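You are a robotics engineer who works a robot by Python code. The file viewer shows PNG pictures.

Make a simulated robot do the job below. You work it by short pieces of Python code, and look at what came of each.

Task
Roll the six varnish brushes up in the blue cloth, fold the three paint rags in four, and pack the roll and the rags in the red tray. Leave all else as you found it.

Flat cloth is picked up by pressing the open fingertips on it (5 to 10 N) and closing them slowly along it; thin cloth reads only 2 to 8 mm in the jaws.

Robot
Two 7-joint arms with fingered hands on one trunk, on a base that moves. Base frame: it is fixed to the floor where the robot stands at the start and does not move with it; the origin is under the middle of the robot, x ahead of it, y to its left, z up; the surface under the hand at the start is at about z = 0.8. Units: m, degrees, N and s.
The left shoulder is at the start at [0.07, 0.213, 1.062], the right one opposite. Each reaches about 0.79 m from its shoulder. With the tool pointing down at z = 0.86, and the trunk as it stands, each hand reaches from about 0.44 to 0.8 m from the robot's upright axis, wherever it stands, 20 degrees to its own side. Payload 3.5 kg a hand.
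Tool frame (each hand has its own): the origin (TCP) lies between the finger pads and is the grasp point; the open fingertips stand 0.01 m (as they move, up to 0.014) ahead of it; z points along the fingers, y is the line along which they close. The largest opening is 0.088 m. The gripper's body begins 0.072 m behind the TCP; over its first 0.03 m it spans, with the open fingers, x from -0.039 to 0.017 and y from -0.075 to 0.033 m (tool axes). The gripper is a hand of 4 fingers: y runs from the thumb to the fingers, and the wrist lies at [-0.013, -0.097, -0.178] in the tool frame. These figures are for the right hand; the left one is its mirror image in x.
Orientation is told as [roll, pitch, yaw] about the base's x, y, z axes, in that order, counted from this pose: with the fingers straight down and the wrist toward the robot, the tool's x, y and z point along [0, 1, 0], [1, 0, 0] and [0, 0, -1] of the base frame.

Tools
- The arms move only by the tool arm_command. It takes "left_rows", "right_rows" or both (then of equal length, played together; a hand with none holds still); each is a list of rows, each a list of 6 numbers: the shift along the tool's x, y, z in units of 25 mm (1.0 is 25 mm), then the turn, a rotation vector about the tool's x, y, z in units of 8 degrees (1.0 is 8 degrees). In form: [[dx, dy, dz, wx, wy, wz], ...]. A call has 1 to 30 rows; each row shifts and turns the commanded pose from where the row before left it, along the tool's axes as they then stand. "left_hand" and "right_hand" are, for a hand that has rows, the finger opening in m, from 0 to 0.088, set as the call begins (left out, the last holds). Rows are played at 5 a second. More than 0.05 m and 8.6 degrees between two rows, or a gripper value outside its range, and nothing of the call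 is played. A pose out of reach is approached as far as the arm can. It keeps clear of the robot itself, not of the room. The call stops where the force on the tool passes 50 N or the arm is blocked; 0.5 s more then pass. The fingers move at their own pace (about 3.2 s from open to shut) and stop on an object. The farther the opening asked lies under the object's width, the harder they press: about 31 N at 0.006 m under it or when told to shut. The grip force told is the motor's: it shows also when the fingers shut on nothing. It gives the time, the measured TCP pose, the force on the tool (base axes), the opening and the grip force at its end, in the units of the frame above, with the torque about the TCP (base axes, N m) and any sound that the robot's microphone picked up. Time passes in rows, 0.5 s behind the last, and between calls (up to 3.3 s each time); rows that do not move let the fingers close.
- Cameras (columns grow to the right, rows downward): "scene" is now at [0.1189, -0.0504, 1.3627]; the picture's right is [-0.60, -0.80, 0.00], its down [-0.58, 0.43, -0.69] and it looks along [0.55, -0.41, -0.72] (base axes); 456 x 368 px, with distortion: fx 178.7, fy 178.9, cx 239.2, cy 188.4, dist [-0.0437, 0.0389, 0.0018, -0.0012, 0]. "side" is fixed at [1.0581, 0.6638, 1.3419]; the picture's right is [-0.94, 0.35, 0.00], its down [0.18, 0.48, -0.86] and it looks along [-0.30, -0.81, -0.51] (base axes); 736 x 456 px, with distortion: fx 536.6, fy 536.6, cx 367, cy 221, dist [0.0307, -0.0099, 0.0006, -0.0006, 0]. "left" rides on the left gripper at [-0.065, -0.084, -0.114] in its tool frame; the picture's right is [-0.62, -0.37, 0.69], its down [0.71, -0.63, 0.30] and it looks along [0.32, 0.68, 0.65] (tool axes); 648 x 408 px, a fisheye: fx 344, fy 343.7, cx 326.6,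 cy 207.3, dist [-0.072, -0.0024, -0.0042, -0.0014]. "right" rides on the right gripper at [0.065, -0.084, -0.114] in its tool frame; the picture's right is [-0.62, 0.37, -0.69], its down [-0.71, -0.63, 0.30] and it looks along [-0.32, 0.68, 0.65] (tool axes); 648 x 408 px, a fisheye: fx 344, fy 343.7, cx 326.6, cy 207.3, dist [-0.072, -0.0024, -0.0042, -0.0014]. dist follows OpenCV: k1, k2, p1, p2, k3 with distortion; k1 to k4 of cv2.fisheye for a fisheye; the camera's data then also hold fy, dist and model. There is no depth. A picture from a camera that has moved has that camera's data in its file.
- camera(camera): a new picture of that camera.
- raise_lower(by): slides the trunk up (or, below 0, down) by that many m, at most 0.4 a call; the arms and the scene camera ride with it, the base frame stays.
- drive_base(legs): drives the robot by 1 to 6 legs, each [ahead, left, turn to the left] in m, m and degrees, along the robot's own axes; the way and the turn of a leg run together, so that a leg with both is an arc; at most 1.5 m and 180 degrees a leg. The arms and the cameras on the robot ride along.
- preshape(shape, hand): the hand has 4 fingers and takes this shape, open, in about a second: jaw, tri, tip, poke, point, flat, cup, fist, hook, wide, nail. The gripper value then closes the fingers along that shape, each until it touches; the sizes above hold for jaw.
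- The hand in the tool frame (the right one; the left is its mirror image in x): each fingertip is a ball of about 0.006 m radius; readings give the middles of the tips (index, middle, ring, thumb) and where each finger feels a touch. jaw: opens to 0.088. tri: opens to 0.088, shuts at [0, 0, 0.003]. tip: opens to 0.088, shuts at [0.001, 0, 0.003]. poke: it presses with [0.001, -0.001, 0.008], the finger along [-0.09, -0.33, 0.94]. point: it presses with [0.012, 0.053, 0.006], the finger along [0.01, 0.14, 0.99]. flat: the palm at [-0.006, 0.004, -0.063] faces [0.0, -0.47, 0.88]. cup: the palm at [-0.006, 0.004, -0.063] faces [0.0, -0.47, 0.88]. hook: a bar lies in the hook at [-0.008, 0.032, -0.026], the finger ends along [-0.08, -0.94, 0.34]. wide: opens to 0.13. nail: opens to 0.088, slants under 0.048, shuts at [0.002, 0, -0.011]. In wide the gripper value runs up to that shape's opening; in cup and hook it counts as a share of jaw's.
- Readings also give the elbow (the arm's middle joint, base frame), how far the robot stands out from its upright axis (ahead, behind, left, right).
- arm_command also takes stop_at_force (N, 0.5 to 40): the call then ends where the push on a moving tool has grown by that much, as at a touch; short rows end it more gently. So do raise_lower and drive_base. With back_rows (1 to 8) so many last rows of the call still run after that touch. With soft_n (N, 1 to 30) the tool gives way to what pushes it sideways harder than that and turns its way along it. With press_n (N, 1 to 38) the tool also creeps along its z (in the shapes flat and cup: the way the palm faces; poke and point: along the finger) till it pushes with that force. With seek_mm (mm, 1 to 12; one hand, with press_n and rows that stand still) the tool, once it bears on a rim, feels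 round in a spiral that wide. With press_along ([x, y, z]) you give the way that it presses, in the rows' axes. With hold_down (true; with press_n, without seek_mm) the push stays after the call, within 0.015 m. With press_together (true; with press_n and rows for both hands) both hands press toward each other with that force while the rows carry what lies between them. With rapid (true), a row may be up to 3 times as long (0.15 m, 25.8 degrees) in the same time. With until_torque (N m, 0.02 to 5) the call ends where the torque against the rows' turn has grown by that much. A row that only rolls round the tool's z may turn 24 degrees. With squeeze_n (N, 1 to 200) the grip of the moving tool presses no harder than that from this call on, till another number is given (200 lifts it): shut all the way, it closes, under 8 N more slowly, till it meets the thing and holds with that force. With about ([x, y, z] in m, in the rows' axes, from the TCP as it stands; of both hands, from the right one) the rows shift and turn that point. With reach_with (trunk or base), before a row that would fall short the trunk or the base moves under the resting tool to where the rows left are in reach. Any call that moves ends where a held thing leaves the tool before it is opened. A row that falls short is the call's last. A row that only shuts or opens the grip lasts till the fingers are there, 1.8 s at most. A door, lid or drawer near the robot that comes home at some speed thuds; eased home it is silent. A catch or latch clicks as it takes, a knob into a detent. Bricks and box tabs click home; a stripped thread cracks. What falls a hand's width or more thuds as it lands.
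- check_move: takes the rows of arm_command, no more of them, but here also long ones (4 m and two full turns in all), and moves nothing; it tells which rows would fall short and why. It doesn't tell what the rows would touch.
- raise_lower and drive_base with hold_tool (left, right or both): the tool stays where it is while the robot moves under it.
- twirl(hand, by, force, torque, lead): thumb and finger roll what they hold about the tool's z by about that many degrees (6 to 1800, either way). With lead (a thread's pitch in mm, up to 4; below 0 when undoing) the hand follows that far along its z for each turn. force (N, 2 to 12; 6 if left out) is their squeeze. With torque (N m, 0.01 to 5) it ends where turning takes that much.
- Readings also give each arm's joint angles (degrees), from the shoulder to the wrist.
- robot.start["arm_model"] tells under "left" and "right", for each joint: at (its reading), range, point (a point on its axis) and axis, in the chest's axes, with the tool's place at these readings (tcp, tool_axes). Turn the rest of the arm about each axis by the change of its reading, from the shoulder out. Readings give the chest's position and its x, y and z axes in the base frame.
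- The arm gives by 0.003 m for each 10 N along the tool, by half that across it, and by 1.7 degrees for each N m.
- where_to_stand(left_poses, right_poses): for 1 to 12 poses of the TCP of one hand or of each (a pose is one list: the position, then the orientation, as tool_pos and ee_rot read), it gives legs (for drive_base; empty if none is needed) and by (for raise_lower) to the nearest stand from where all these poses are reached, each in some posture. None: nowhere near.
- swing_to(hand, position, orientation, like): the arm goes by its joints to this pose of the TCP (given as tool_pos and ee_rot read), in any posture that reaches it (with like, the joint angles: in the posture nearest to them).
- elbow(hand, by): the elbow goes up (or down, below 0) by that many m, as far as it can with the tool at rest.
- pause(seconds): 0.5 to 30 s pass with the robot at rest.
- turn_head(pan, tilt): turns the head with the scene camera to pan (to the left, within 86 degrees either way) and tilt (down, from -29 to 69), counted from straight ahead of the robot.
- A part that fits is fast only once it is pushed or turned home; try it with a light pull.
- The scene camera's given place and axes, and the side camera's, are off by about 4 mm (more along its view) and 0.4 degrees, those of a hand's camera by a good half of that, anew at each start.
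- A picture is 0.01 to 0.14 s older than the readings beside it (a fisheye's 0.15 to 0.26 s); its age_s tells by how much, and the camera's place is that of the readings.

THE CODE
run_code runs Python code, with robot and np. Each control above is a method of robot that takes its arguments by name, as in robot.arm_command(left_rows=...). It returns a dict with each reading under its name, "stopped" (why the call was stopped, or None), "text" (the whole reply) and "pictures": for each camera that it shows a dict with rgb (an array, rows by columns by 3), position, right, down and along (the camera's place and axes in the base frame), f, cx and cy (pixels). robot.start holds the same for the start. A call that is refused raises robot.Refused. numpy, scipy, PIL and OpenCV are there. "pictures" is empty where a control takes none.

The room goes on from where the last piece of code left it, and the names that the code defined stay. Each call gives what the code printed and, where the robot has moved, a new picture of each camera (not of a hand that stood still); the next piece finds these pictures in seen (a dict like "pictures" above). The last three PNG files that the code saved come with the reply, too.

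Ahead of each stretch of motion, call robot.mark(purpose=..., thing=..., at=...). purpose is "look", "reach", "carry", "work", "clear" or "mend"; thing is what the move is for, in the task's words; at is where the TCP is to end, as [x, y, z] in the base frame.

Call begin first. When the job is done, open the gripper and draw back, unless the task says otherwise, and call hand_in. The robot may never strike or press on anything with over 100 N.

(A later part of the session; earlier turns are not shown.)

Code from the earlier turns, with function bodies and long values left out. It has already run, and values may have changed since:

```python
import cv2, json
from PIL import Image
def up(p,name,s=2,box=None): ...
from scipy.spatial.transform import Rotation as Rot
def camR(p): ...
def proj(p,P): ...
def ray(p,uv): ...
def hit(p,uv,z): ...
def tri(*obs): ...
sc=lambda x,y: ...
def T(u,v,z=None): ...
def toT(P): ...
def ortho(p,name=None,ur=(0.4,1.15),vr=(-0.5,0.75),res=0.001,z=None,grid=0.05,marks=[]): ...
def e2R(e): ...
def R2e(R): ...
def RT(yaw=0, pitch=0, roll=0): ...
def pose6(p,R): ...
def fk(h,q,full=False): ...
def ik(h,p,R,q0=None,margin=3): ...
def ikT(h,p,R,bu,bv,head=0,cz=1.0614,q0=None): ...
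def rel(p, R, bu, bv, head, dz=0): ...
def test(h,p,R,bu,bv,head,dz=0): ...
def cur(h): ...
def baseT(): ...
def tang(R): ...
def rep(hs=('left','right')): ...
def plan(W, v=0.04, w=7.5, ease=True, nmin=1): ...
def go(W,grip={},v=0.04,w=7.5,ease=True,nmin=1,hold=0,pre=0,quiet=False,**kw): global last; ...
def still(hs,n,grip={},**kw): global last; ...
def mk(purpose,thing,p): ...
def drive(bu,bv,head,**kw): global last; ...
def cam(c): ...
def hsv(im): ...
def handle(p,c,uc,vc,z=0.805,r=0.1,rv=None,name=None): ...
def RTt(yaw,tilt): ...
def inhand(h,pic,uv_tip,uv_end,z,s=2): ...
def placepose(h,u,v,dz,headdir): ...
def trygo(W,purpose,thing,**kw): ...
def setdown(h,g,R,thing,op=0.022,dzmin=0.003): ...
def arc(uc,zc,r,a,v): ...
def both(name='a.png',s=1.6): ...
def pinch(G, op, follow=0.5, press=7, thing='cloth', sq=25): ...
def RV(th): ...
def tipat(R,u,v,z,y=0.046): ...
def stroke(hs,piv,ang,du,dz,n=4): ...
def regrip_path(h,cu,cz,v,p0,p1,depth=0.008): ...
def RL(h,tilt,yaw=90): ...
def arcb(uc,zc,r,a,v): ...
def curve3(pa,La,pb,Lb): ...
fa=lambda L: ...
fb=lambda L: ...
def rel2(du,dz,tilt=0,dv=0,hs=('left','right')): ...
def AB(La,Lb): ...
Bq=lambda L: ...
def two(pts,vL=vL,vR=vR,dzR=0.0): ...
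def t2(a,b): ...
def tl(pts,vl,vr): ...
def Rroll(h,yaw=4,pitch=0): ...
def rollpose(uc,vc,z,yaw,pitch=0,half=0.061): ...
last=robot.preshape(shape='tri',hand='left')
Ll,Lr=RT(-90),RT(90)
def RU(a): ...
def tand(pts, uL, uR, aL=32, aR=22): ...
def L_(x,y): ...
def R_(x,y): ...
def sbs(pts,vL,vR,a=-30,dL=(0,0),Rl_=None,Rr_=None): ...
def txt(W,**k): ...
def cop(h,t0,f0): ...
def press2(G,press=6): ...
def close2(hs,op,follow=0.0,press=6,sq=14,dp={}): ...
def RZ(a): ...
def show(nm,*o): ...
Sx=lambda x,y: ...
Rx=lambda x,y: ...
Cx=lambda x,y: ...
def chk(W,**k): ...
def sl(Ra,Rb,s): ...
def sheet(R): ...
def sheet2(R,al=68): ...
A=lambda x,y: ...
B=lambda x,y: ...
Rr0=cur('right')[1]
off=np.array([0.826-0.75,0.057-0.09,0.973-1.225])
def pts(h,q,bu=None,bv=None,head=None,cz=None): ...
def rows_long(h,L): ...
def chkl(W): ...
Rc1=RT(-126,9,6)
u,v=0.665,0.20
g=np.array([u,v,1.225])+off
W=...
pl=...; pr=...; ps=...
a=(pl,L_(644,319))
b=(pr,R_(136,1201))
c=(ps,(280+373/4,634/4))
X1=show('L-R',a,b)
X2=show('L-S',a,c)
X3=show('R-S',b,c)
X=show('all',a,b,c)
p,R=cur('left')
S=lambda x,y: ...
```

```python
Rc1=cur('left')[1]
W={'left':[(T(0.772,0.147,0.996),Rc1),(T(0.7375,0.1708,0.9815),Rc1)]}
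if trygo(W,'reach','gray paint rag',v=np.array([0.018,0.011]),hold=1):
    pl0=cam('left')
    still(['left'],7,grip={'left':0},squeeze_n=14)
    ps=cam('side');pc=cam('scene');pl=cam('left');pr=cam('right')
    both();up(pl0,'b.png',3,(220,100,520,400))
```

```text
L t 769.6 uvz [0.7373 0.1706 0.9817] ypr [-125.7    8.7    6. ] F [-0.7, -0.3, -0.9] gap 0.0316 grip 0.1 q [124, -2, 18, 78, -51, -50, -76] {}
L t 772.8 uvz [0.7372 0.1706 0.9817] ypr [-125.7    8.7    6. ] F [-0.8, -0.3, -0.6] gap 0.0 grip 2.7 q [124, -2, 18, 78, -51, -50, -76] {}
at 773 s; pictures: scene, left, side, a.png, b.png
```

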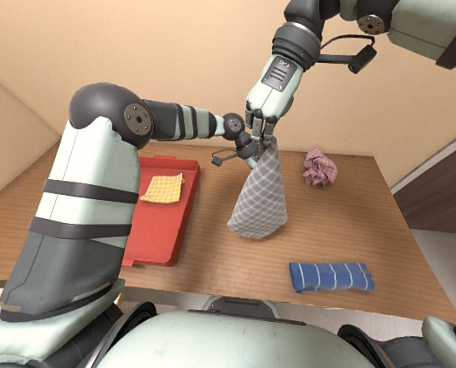

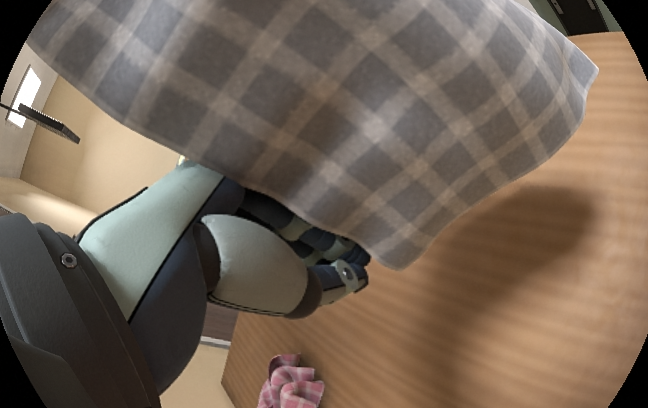

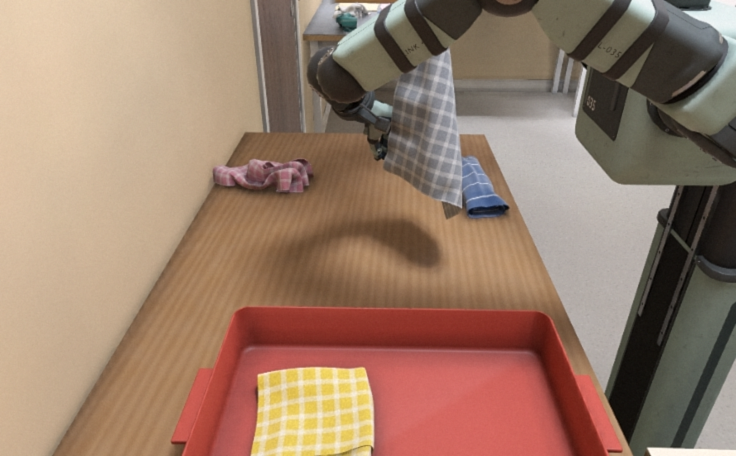

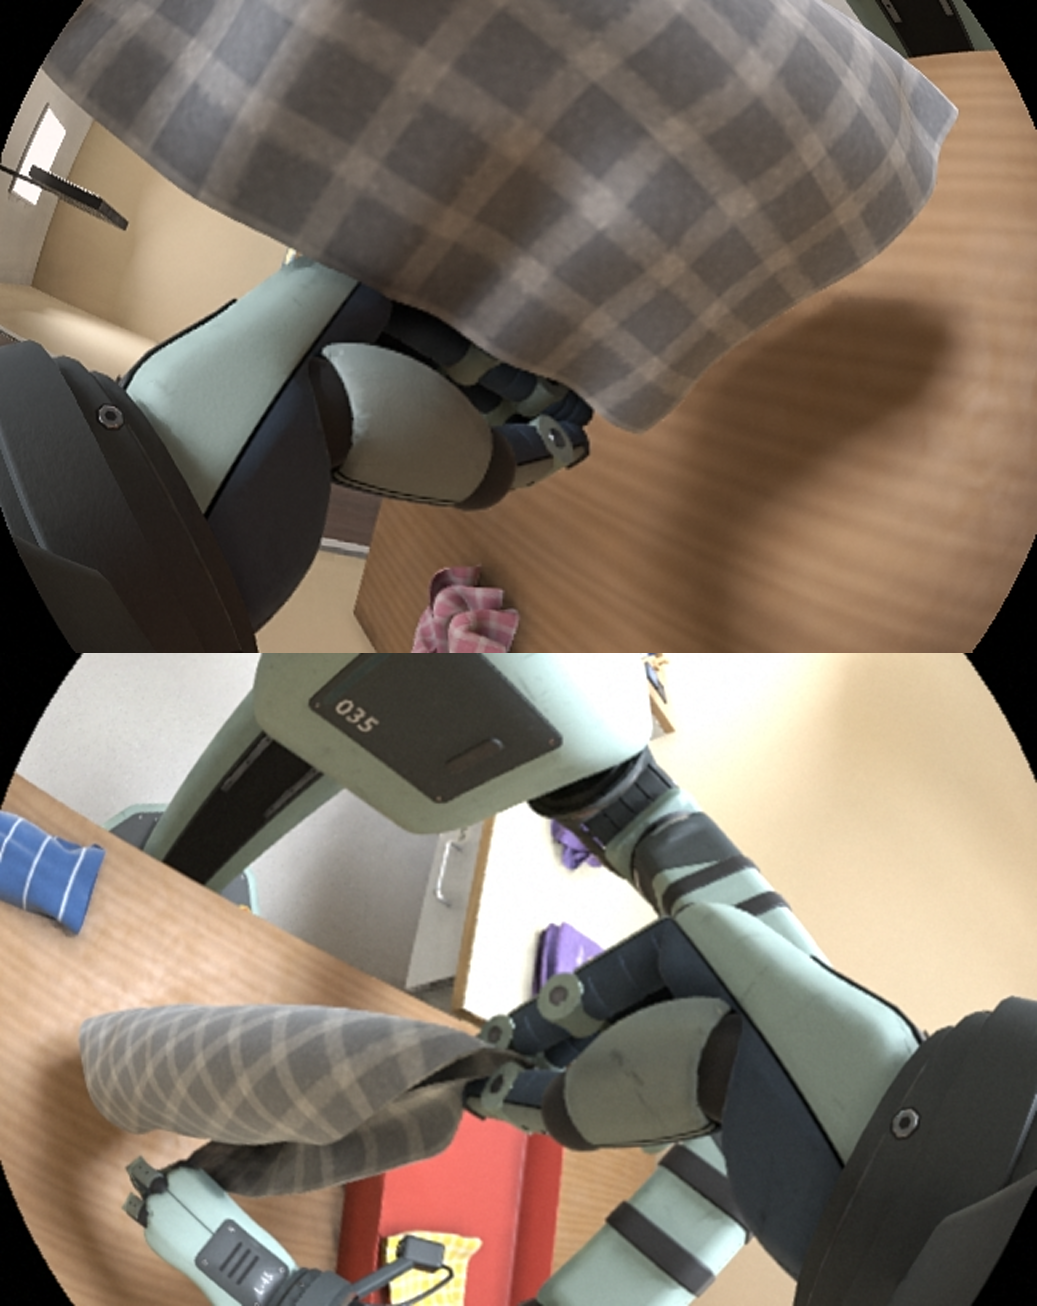

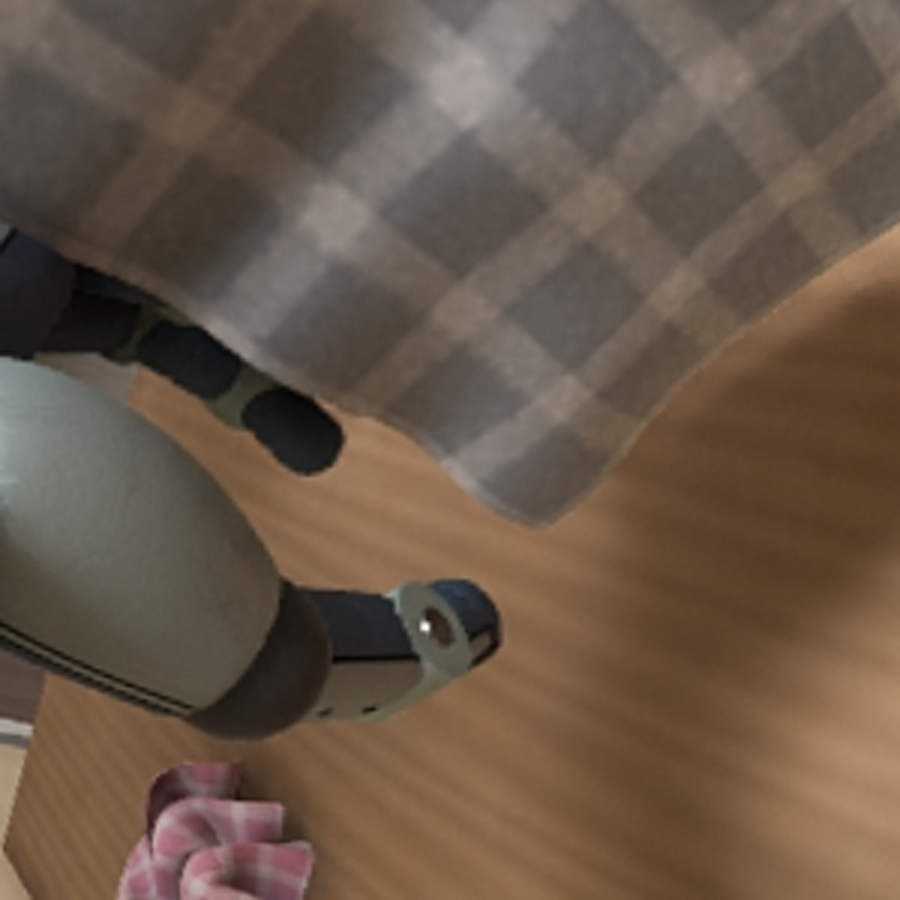

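```python
for ypr in [(-126,8,-20),(-120,8,-22),(-115,8,-25),(-126,0,-20)]:
    for du,dv in [(0,0),(-0.025,0.02)]:
        d=T(du,dv,0)
        W={'left':[(T(0.765,0.150,0.985)+d,RT(*ypr)),(T(0.7375,0.1708,0.978)+d,RT(*ypr))],'right':[(cur('right')[0]+d,Rr0)]*2}
        print(ypr,du,dv,chkl(W))
```

```text
(-126, 8, -20) 0 0 (False, "left hand would fall short: row 1 (row 1: the arm would meet the robot's body; short by 0.004 m and 3.0 degrees; another posture of the arm reaches the last pose; with reach_with the robot looks for a")
(-126, 8, -20) -0.025 0.02 (True, '')
(-120, 8, -22) 0 0 (True, '')
(-120, 8, -22) -0.025 0.02 (True, '')
(-115, 8, -25) 0 0 (False, "left hand would fall short: row 1 (row 1: the arm would meet the robot's body; short by 0.004 m and 4.0 degrees; another posture of the arm reaches the last pose; with reach_with the robot looks for a")
(-115, 8, -25) -0.025 0.02 (True, '')
(-126, 0, -20) 0 0 (True, '')
(-126, 0, -20) -0.025 0.02 (True, '')
at 773 s; pictures: scene, side
```

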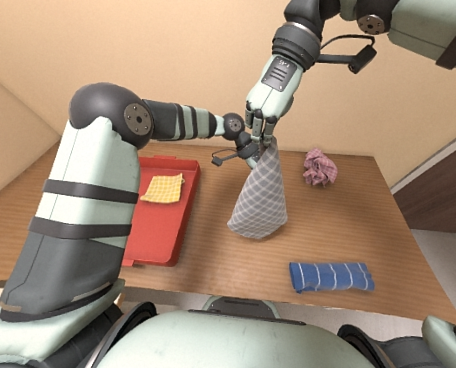

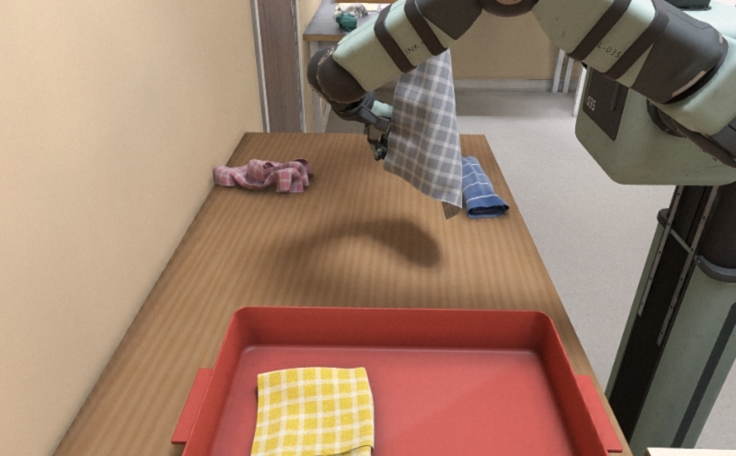

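```python
Rc2=RT(-124,2,-24)
if trygo({'left':[(T(0.743,0.167,0.979),Rc2)]},'mend','gray paint rag',w=4.5,pre=2,grip={'left':0.034},hold=2):
    robot.pause(seconds=2)
    ps=cam('side');pc=cam('scene');pl=cam('left');pr=cam('right')
    both();up(pl,'b.png',3,(220,100,520,400));up(ps,'c.png',8,(340,100,440,200))
```

```text
L t 777.2 uvz [0.743  0.1663 0.9786] ypr [-123.9    2.   -24.1] F [-0.8, -0.5, -1.1] gap 0.0324 grip 0.0 q [107, -9, 42, 46, 9, -92, -93] {}
at 780 s; pictures: scene, left, side, a.png, b.png, c.png
```

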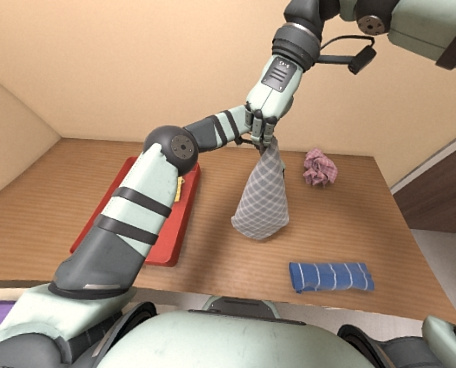

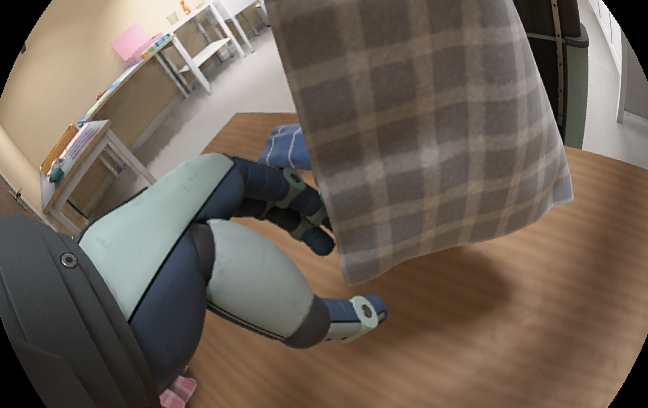

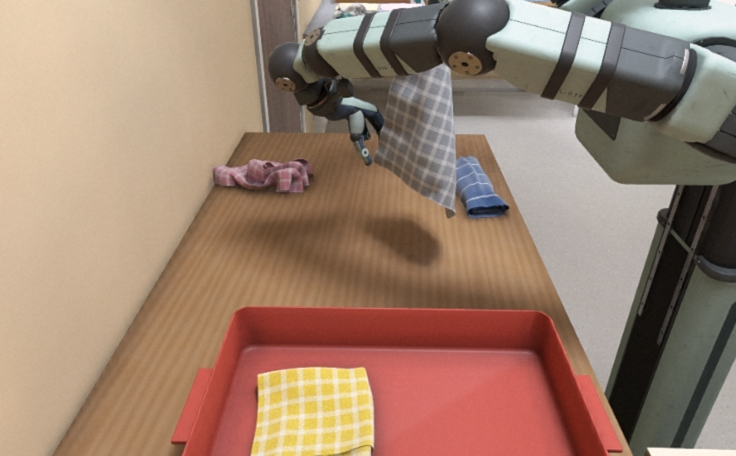

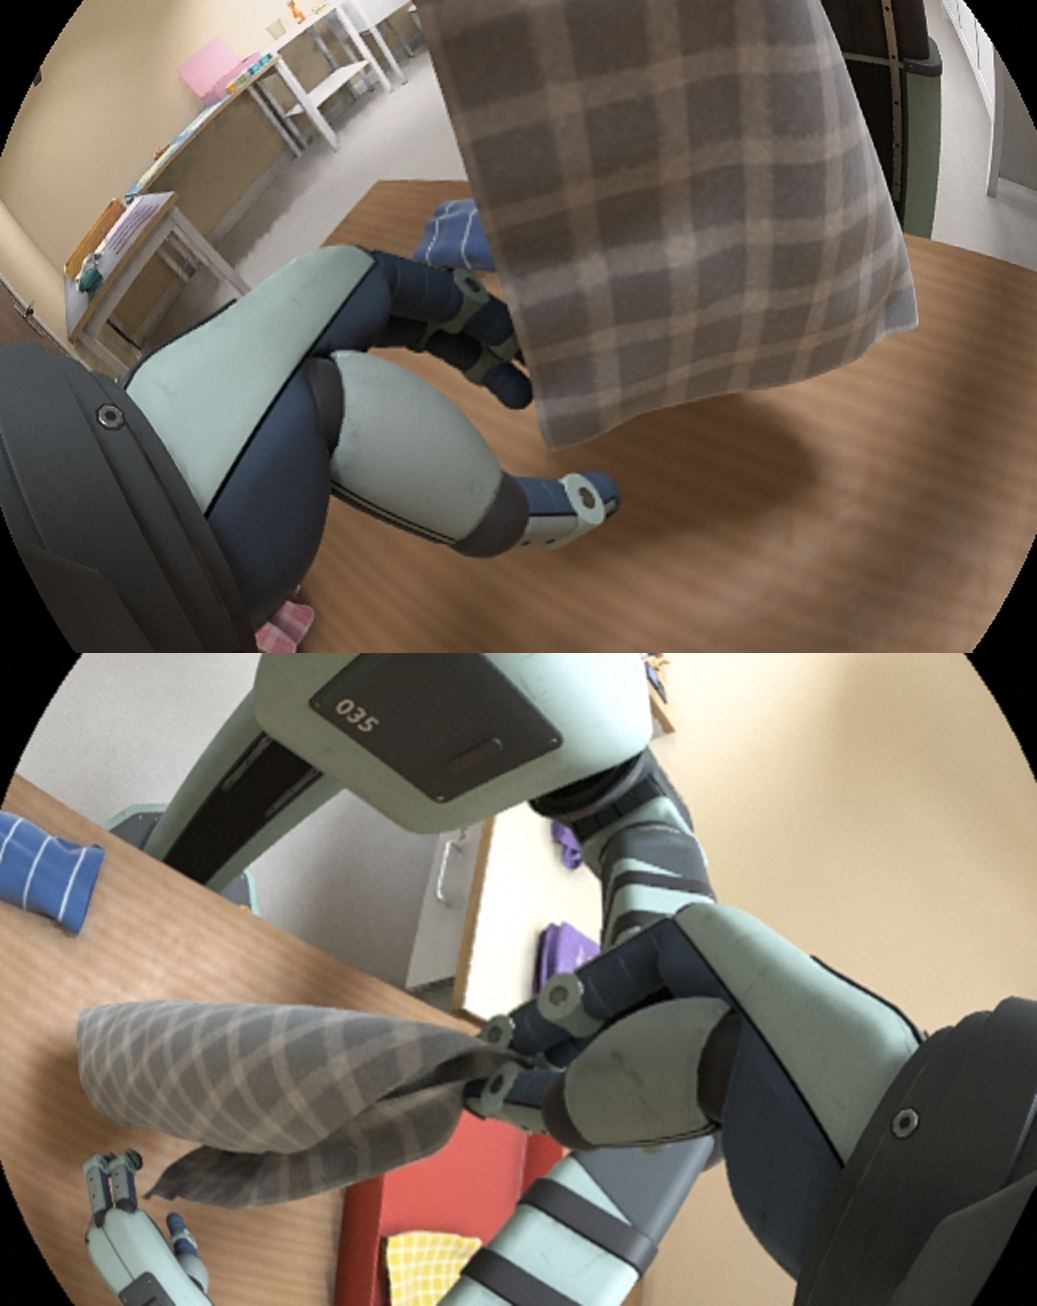

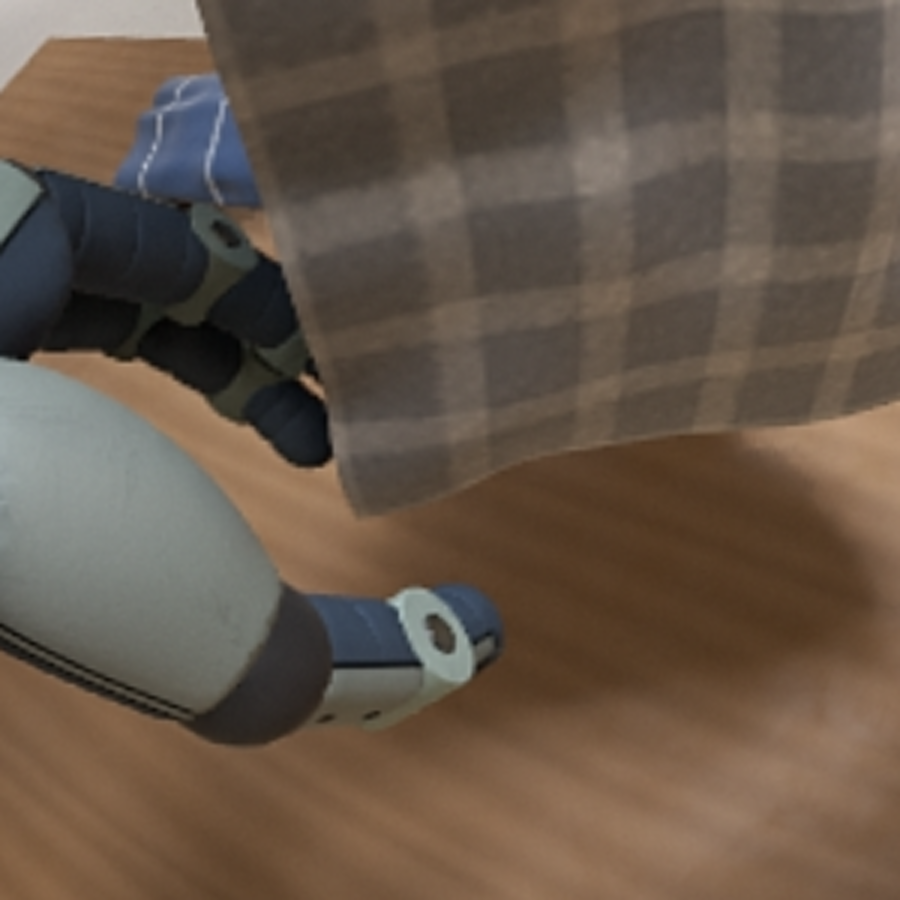

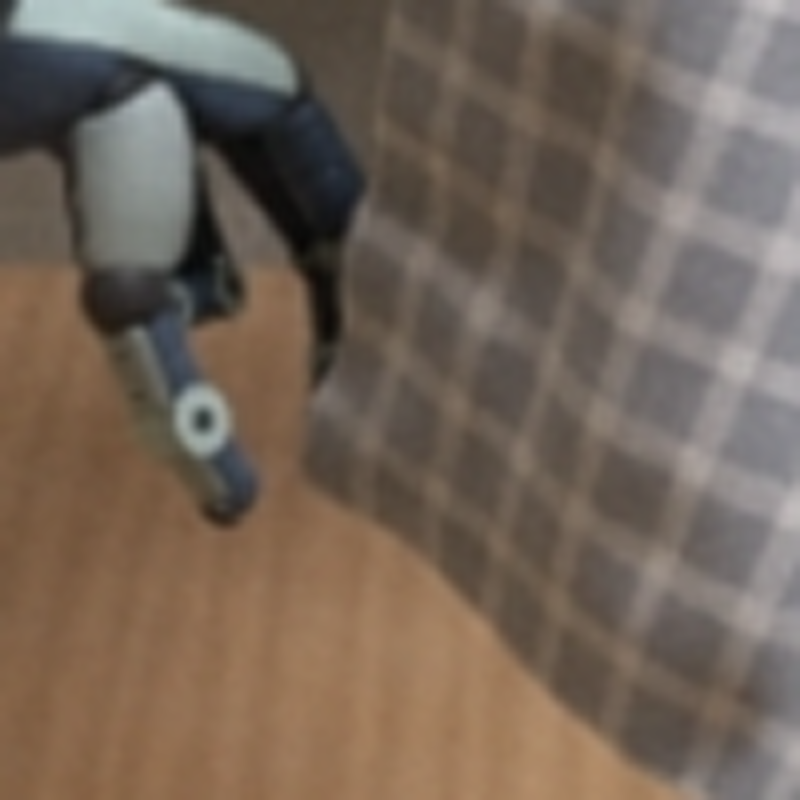

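```python
a=(pl,(220+360/3,100+518/3));b=(pr,R_(143,1198));c=(ps,(340+303/8,100+480/8))
X1=show('L-R',a,b);X2=show('L-S',a,c);X3=show('R-S',b,c);X=show('all',a,b,c)
p,R=cur('left')
for X_ in (X1,X2,X3,X): print(R.T@(X_-p))
print('up in tool',R.T@T(-0.2,0.14,0.97),'along',R.T@T(-0.78,0.57,-0.26))
```

```text
L-R [0.7447 0.1649 0.9775] [0.0003 0.0003]
L-S [0.7412 0.1567 0.9642] [0.0005 0.0005]
R-S [0.7438 0.1668 0.9687] [0.0022 0.0022]
all [0.7435 0.1646 0.9705] [0.0034 0.0029 0.0033]
[0.0024 0.0001 0.0001]
[0.0095 0.0084 0.0119]
[ 0.0044 -0.0013  0.0088]
[0.0046 0.0009 0.0069]
up in tool [-0.6187  0.0292 -0.7854] along [-0.7756 -0.0471  0.6302]
at 780 s; pictures: none, as the robot has not moved
```

```python
p,R=cur('left')
mk('reach','gray paint rag',p+R@[-0.016,0,-0.002]);go({'left':[(p+R@[-0.016,0.0,-0.002],R)]},v=0.007,hold=1)
ps=cam('side');pl=cam('left');pr=cam('right')
Image.fromarray(np.hstack([cv2.resize(pl['rgb'][160:360,250:450],None,fx=4,fy=4,interpolation=cv2.INTER_CUBIC),cv2.resize(pr['rgb'][270:390,40:160],None,fx=20/3,fy=20/3,interpolation=cv2.INTER_CUBIC)])).save('a.png')
print(proj(pl,cur('left')[0]+cur('left')[1]@[0,0,0.003]))
```

```text
L t 781.2 uvz [0.732  0.1748 0.9873] ypr [-123.8    1.9  -24. ] F [-0.6, -0.8, -1.1] gap 0.0324 grip 0.2 q [111, -6, 44, 54, 10, -89, -93] {}
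[347.4478 271.2372]
at 781 s; pictures: scene, left, side, a.png
```

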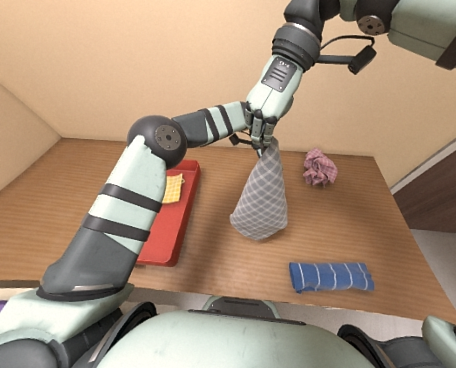

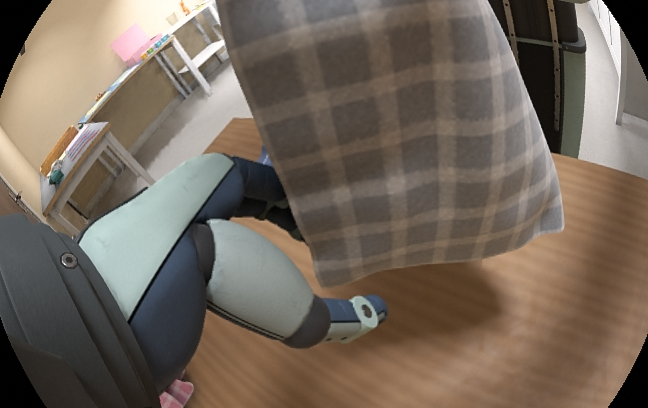

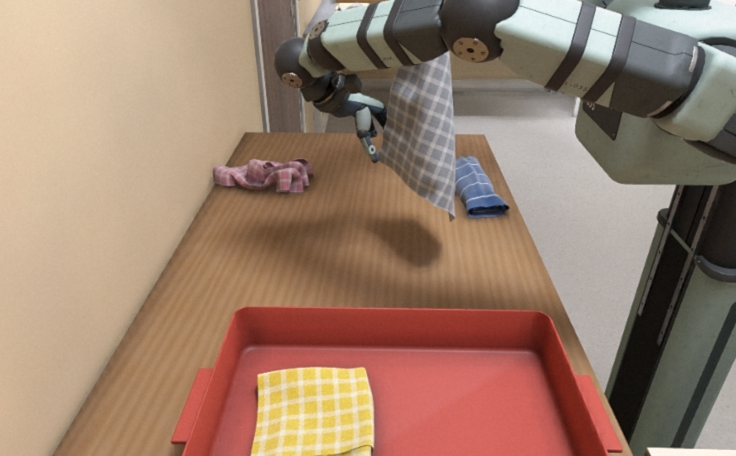

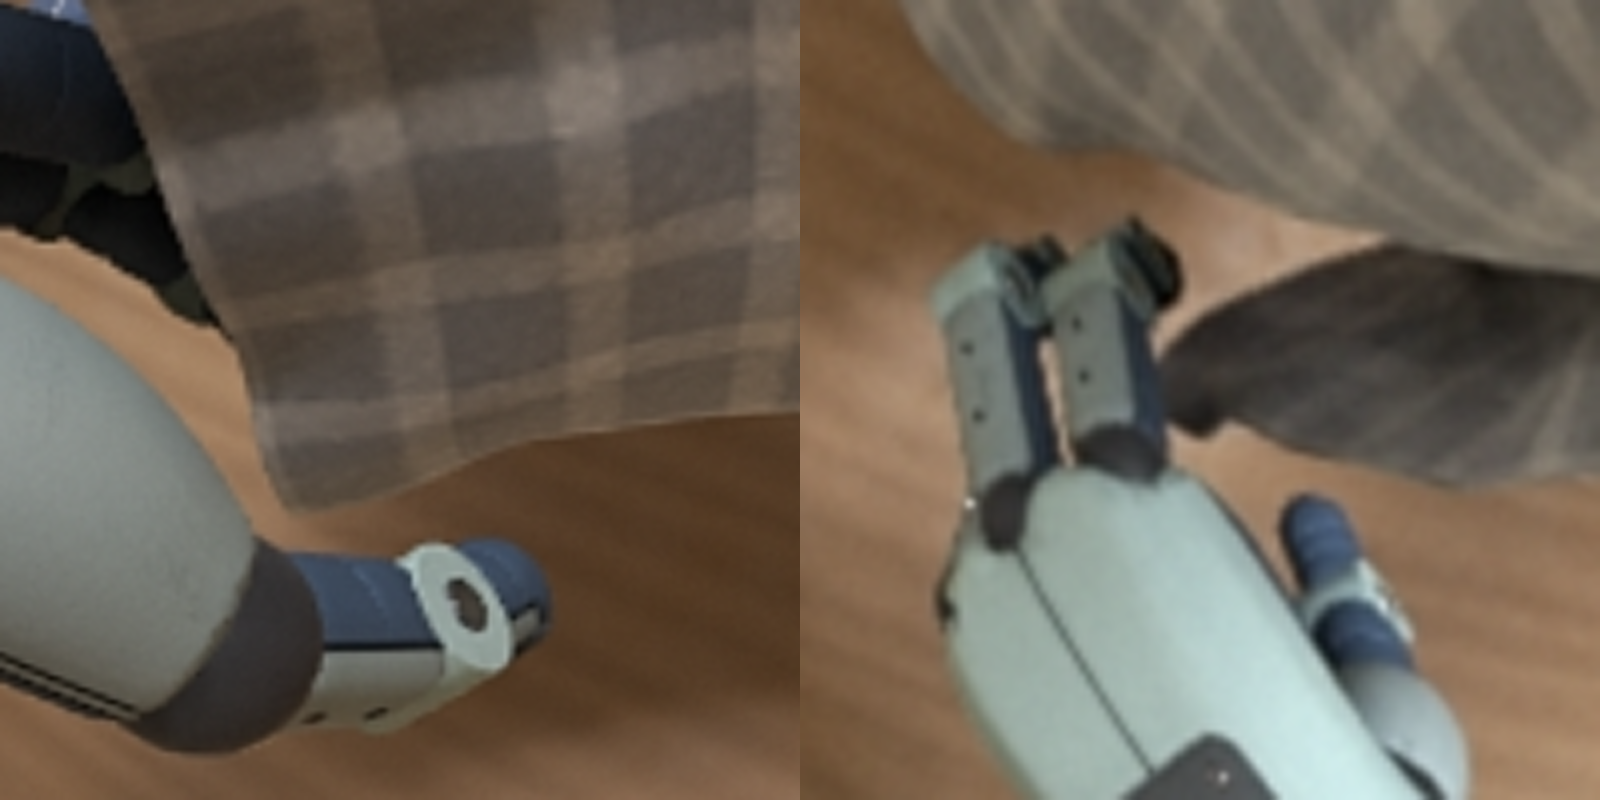

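```python
p,R=cur('left')
go({'left':[(p+R@[-0.001,0.0,-0.003],R)]},grip={'left':0},hold=8,squeeze_n=14)
ps=cam('side');pl=cam('left');pr=cam('right')
Image.fromarray(np.hstack([cv2.resize(pl['rgb'][160:360,250:450],None,fx=4,fy=4,interpolation=cv2.INTER_CUBIC),cv2.resize(pr['rgb'][270:390,40:160],None,fx=20/3,fy=20/3,interpolation=cv2.INTER_CUBIC)])).save('a.png')
```

```text
L t 783.6 uvz [0.7326 0.1743 0.9902] ypr [-123.9    2.   -24. ] F [-0.8, -0.6, -0.7] gap 0.0 grip 14.9 q [111, -6, 44, 53, 10, -89, -93] {}
at 784 s; pictures: scene, left, side, a.png
```

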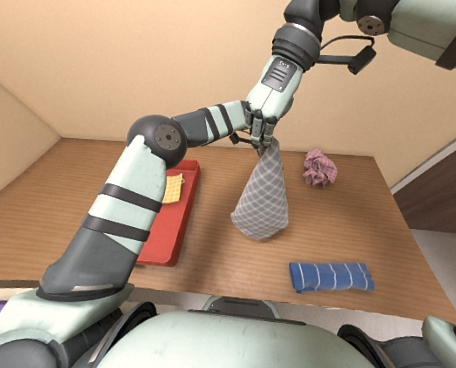

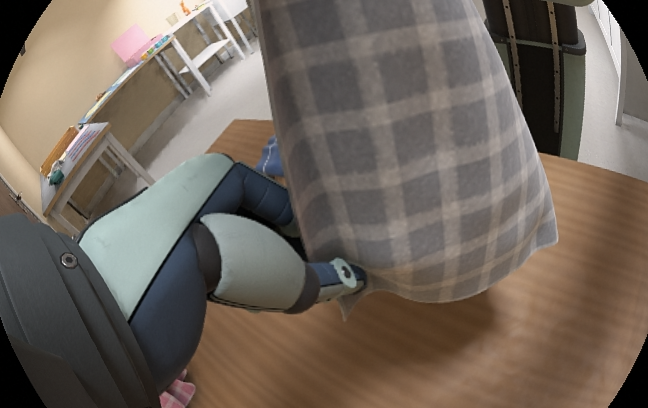

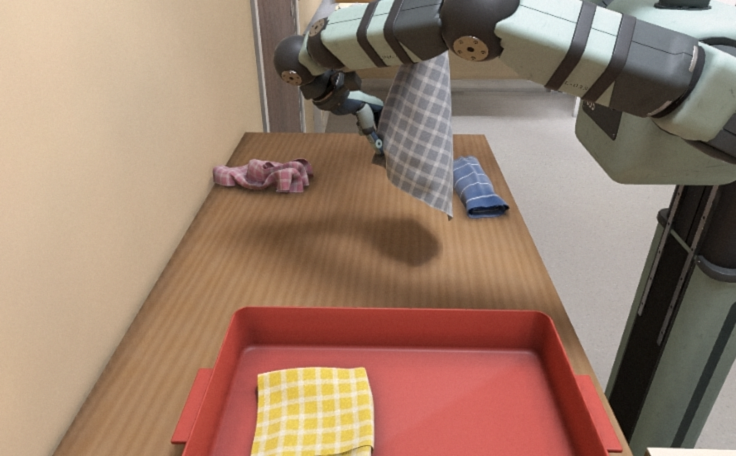

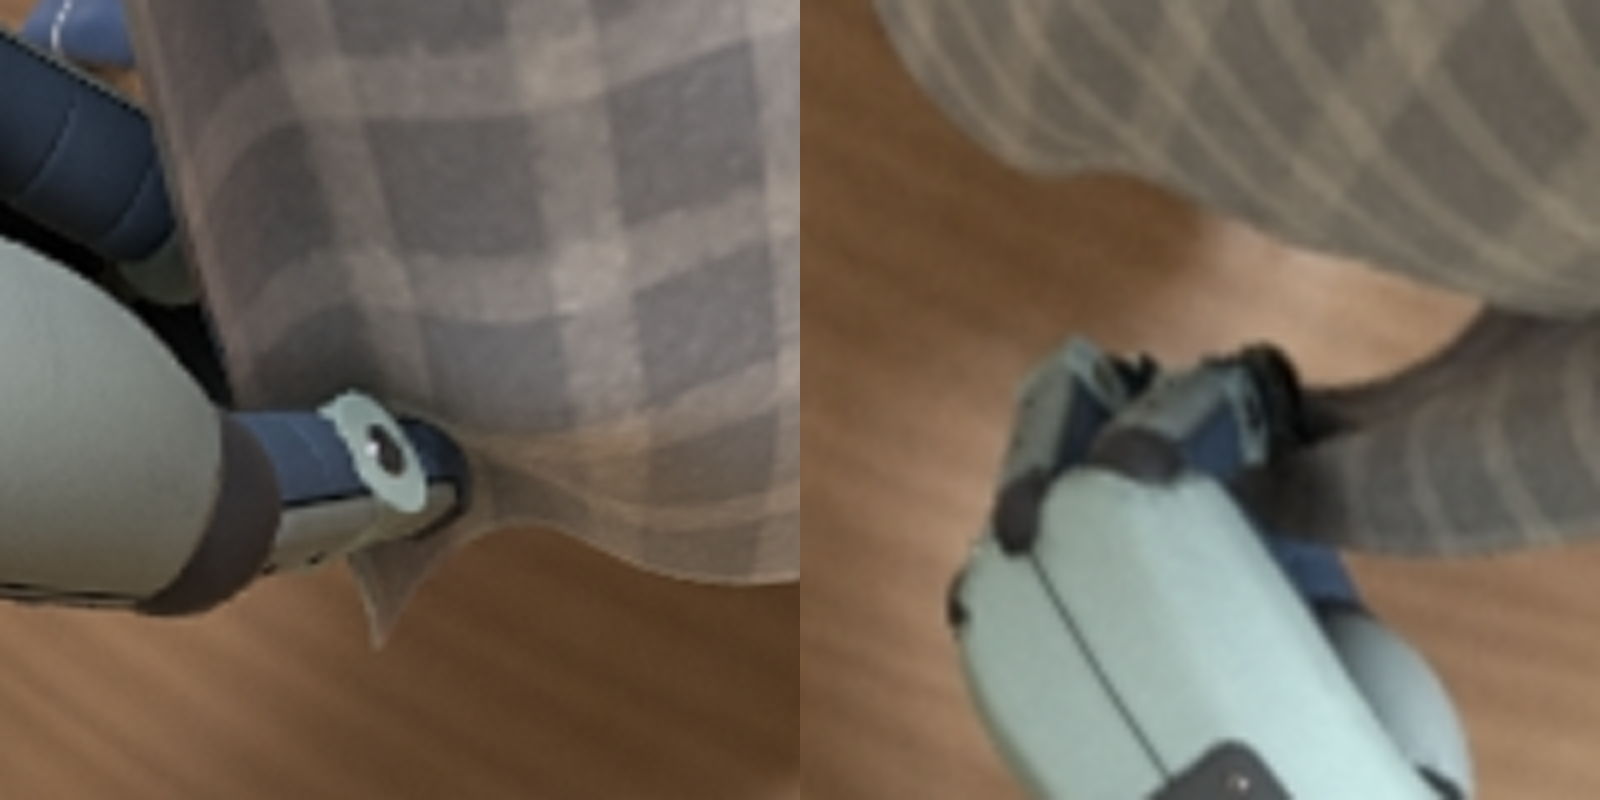

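```python
pL,RL0=cur('left');pR,RR0=cur('right')
RrS=RV(-12)@Lr
W={'left':[(T(0.835,0.15,1.04),sl(RL0,Ll,0.55)),(T(0.862,0.12,1.11),Ll)],
   'right':[(T(0.635,0.16,1.175),sl(RR0,RrS,0.55)),(T(0.617,0.12,1.11),RrS)]}
print(txt(W,v=0.02,w=5))
if trygo(W,'work','gray paint rag',v=0.02,w=5,hold=2):
    robot.pause(seconds=2)
    ps=cam('side');pc=cam('scene');pl=cam('left');pr=cam('right')
    both();up(ps,'b.png',3.5,(250,0,550,280));up(pc,'c.png',5,(170,90,370,270))
```

```text
13 rows: left hand would fall short: row 4, 6, 7 (row 4: the arm would meet the robot's body; short by 0.018 m and 3.0 degrees; another posture of the arm reaches the last pose; with reach_with the robot looks for a place from which the rows are in reach)
NOT MOVED: left hand would fall short: row 4, 6, 7 (row 4: the arm would meet the robot's body; short by 0.018 m and 3.0 degrees; another posture of the arm reaches the last pose; with reach_with the robot looks for a place from which the rows are in reach)
left fingertips at the last pose, as now bent (base frame): [[0.836, -0.2, 1.107], [0.853, -0.208, 1.106], [0.867, -0.208, 1.165], [0.848, -0.2, 1.107]]
right fingertips at the last pose, as now bent (base frame): [[0.61, -0.112, 1.105], [0.624, -0.117, 1.108], [0.625, -0.122, 1.168], [0.616, -0.119, 1.107]]
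at 785 s; pictures: scene, side
```

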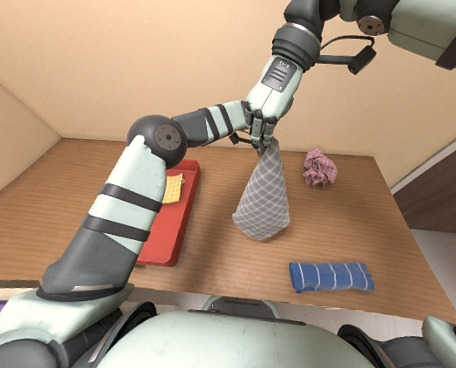

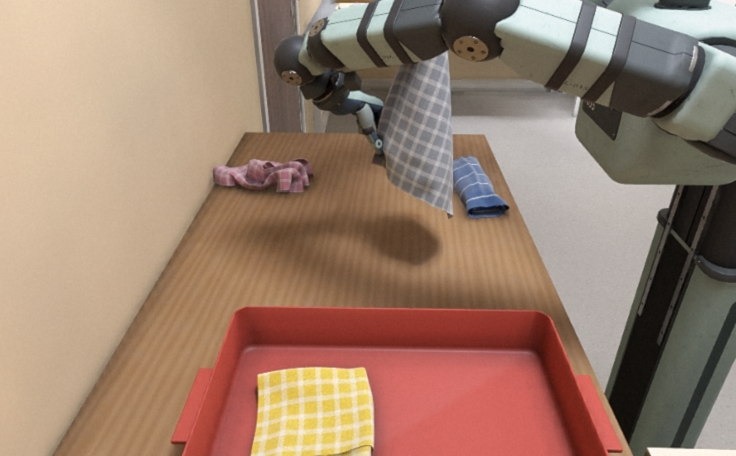

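```python
def tw(pts_,uL,uR,aL=25,aR=22,RL=Ll,RR_=Lr):
    return {'left':[(T(uL,v,z),RU(aL*s)@RL) for v,z,s in pts_],'right':[(T(uR,v,z),RU(aR*s)@RR_) for v,z,s in pts_]}
path=[(0.14,1.09,0),(0.22,1.035,0),(0.30,0.975,-0.2),(0.35,0.93,-0.2),(0.30,0.915,0.2),(0.24,0.865,0.7),(0.20,0.82,1),(0.16,0.83,1)]
for uL in (0.862,0.845,0.83):
  for RL,nm in ((Ll,'Ll'),(RV(-15)@Ll,'Ll-15'),(RZ(15)@RV(-15)@Ll,'Ll-15z')):
    uR=uL-0.247
    W=tw(path,uL,uR,RL=RL)
    W['left']=[(T(uL-0.05,0.17,1.04),sl(RL0,RL,0.75))]+W['left'];W['right']=[(T(uR+0.02,0.17,1.17),sl(RR0,Lr,0.55))]+W['right']
    print(uL,nm,chkl(W))
```

```text
0.862 Ll (False, 'left hand would fall short: row 9 (row 9: joint 2 at its end (1 is at the shoulder); short by 0.008 m and 0.0 degrees; the last pose is in reach with the trunk moved by -0.05 m; with reach_with the ro')
0.862 Ll-15 (True, '')
0.862 Ll-15z (True, '')
0.845 Ll (True, '')
0.845 Ll-15 (True, '')
0.845 Ll-15z (True, '')
0.83 Ll (True, '')
0.83 Ll-15 (True, '')
0.83 Ll-15z (True, '')
at 785 s; pictures: scene, side
```

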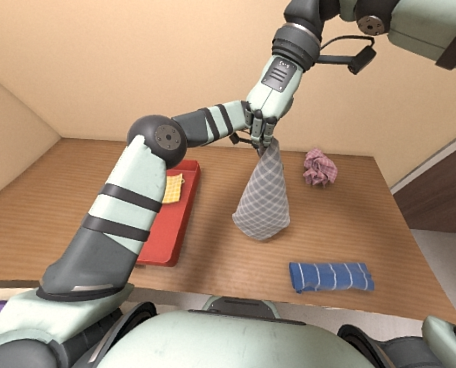

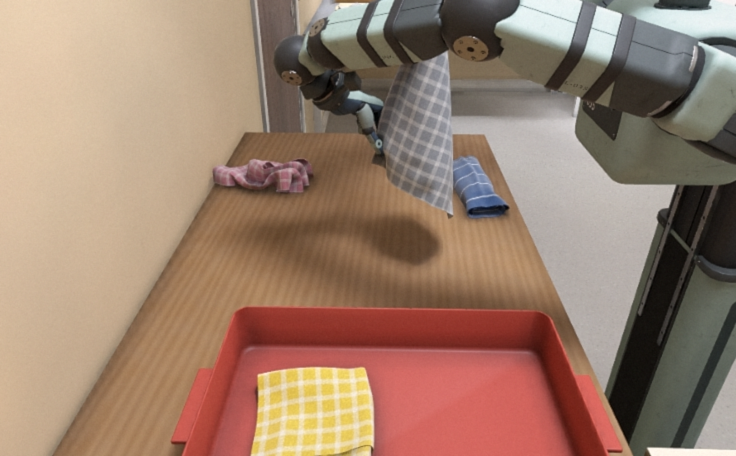

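```python
uL,uR=0.845,0.598
W={'left':[(T(0.805,0.165,1.04),sl(RL0,Ll,0.75)),(T(uL,0.14,1.105),Ll)],
   'right':[(T(0.625,0.17,1.175),sl(RR0,Lr,0.55)),(T(uR,0.14,1.105),Lr)]}
if trygo(W,'work','gray paint rag',v=0.02,w=5,hold=2):
    robot.pause(seconds=2)
    ps=cam('side');pc=cam('scene');pl=cam('left');pr=cam('right')
    both();up(ps,'b.png',3.5,(250,0,550,280));up(pc,'c.png',5,(170,90,370,270))
```

```text
L t 788.3 uvz [0.8418 0.1377 1.1049] ypr [-90.4   0.   -0.2] F [-10.4, 2.6, -1.9] gap 0.0 grip 13.5 q [123, -3, 51, 49, 16, -64, -78] {}
R t 788.3 uvz [0.6016 0.1402 1.106 ] ypr [89.8  0.2 -0.9] F [9.8, -2.4, 0.8] gap 0.0 grip 14.5 q [158, 44, 50, 130, 22, -39, -70] {}
at 792 s; pictures: scene, right, left, side, a.png, b.png, c.png
```

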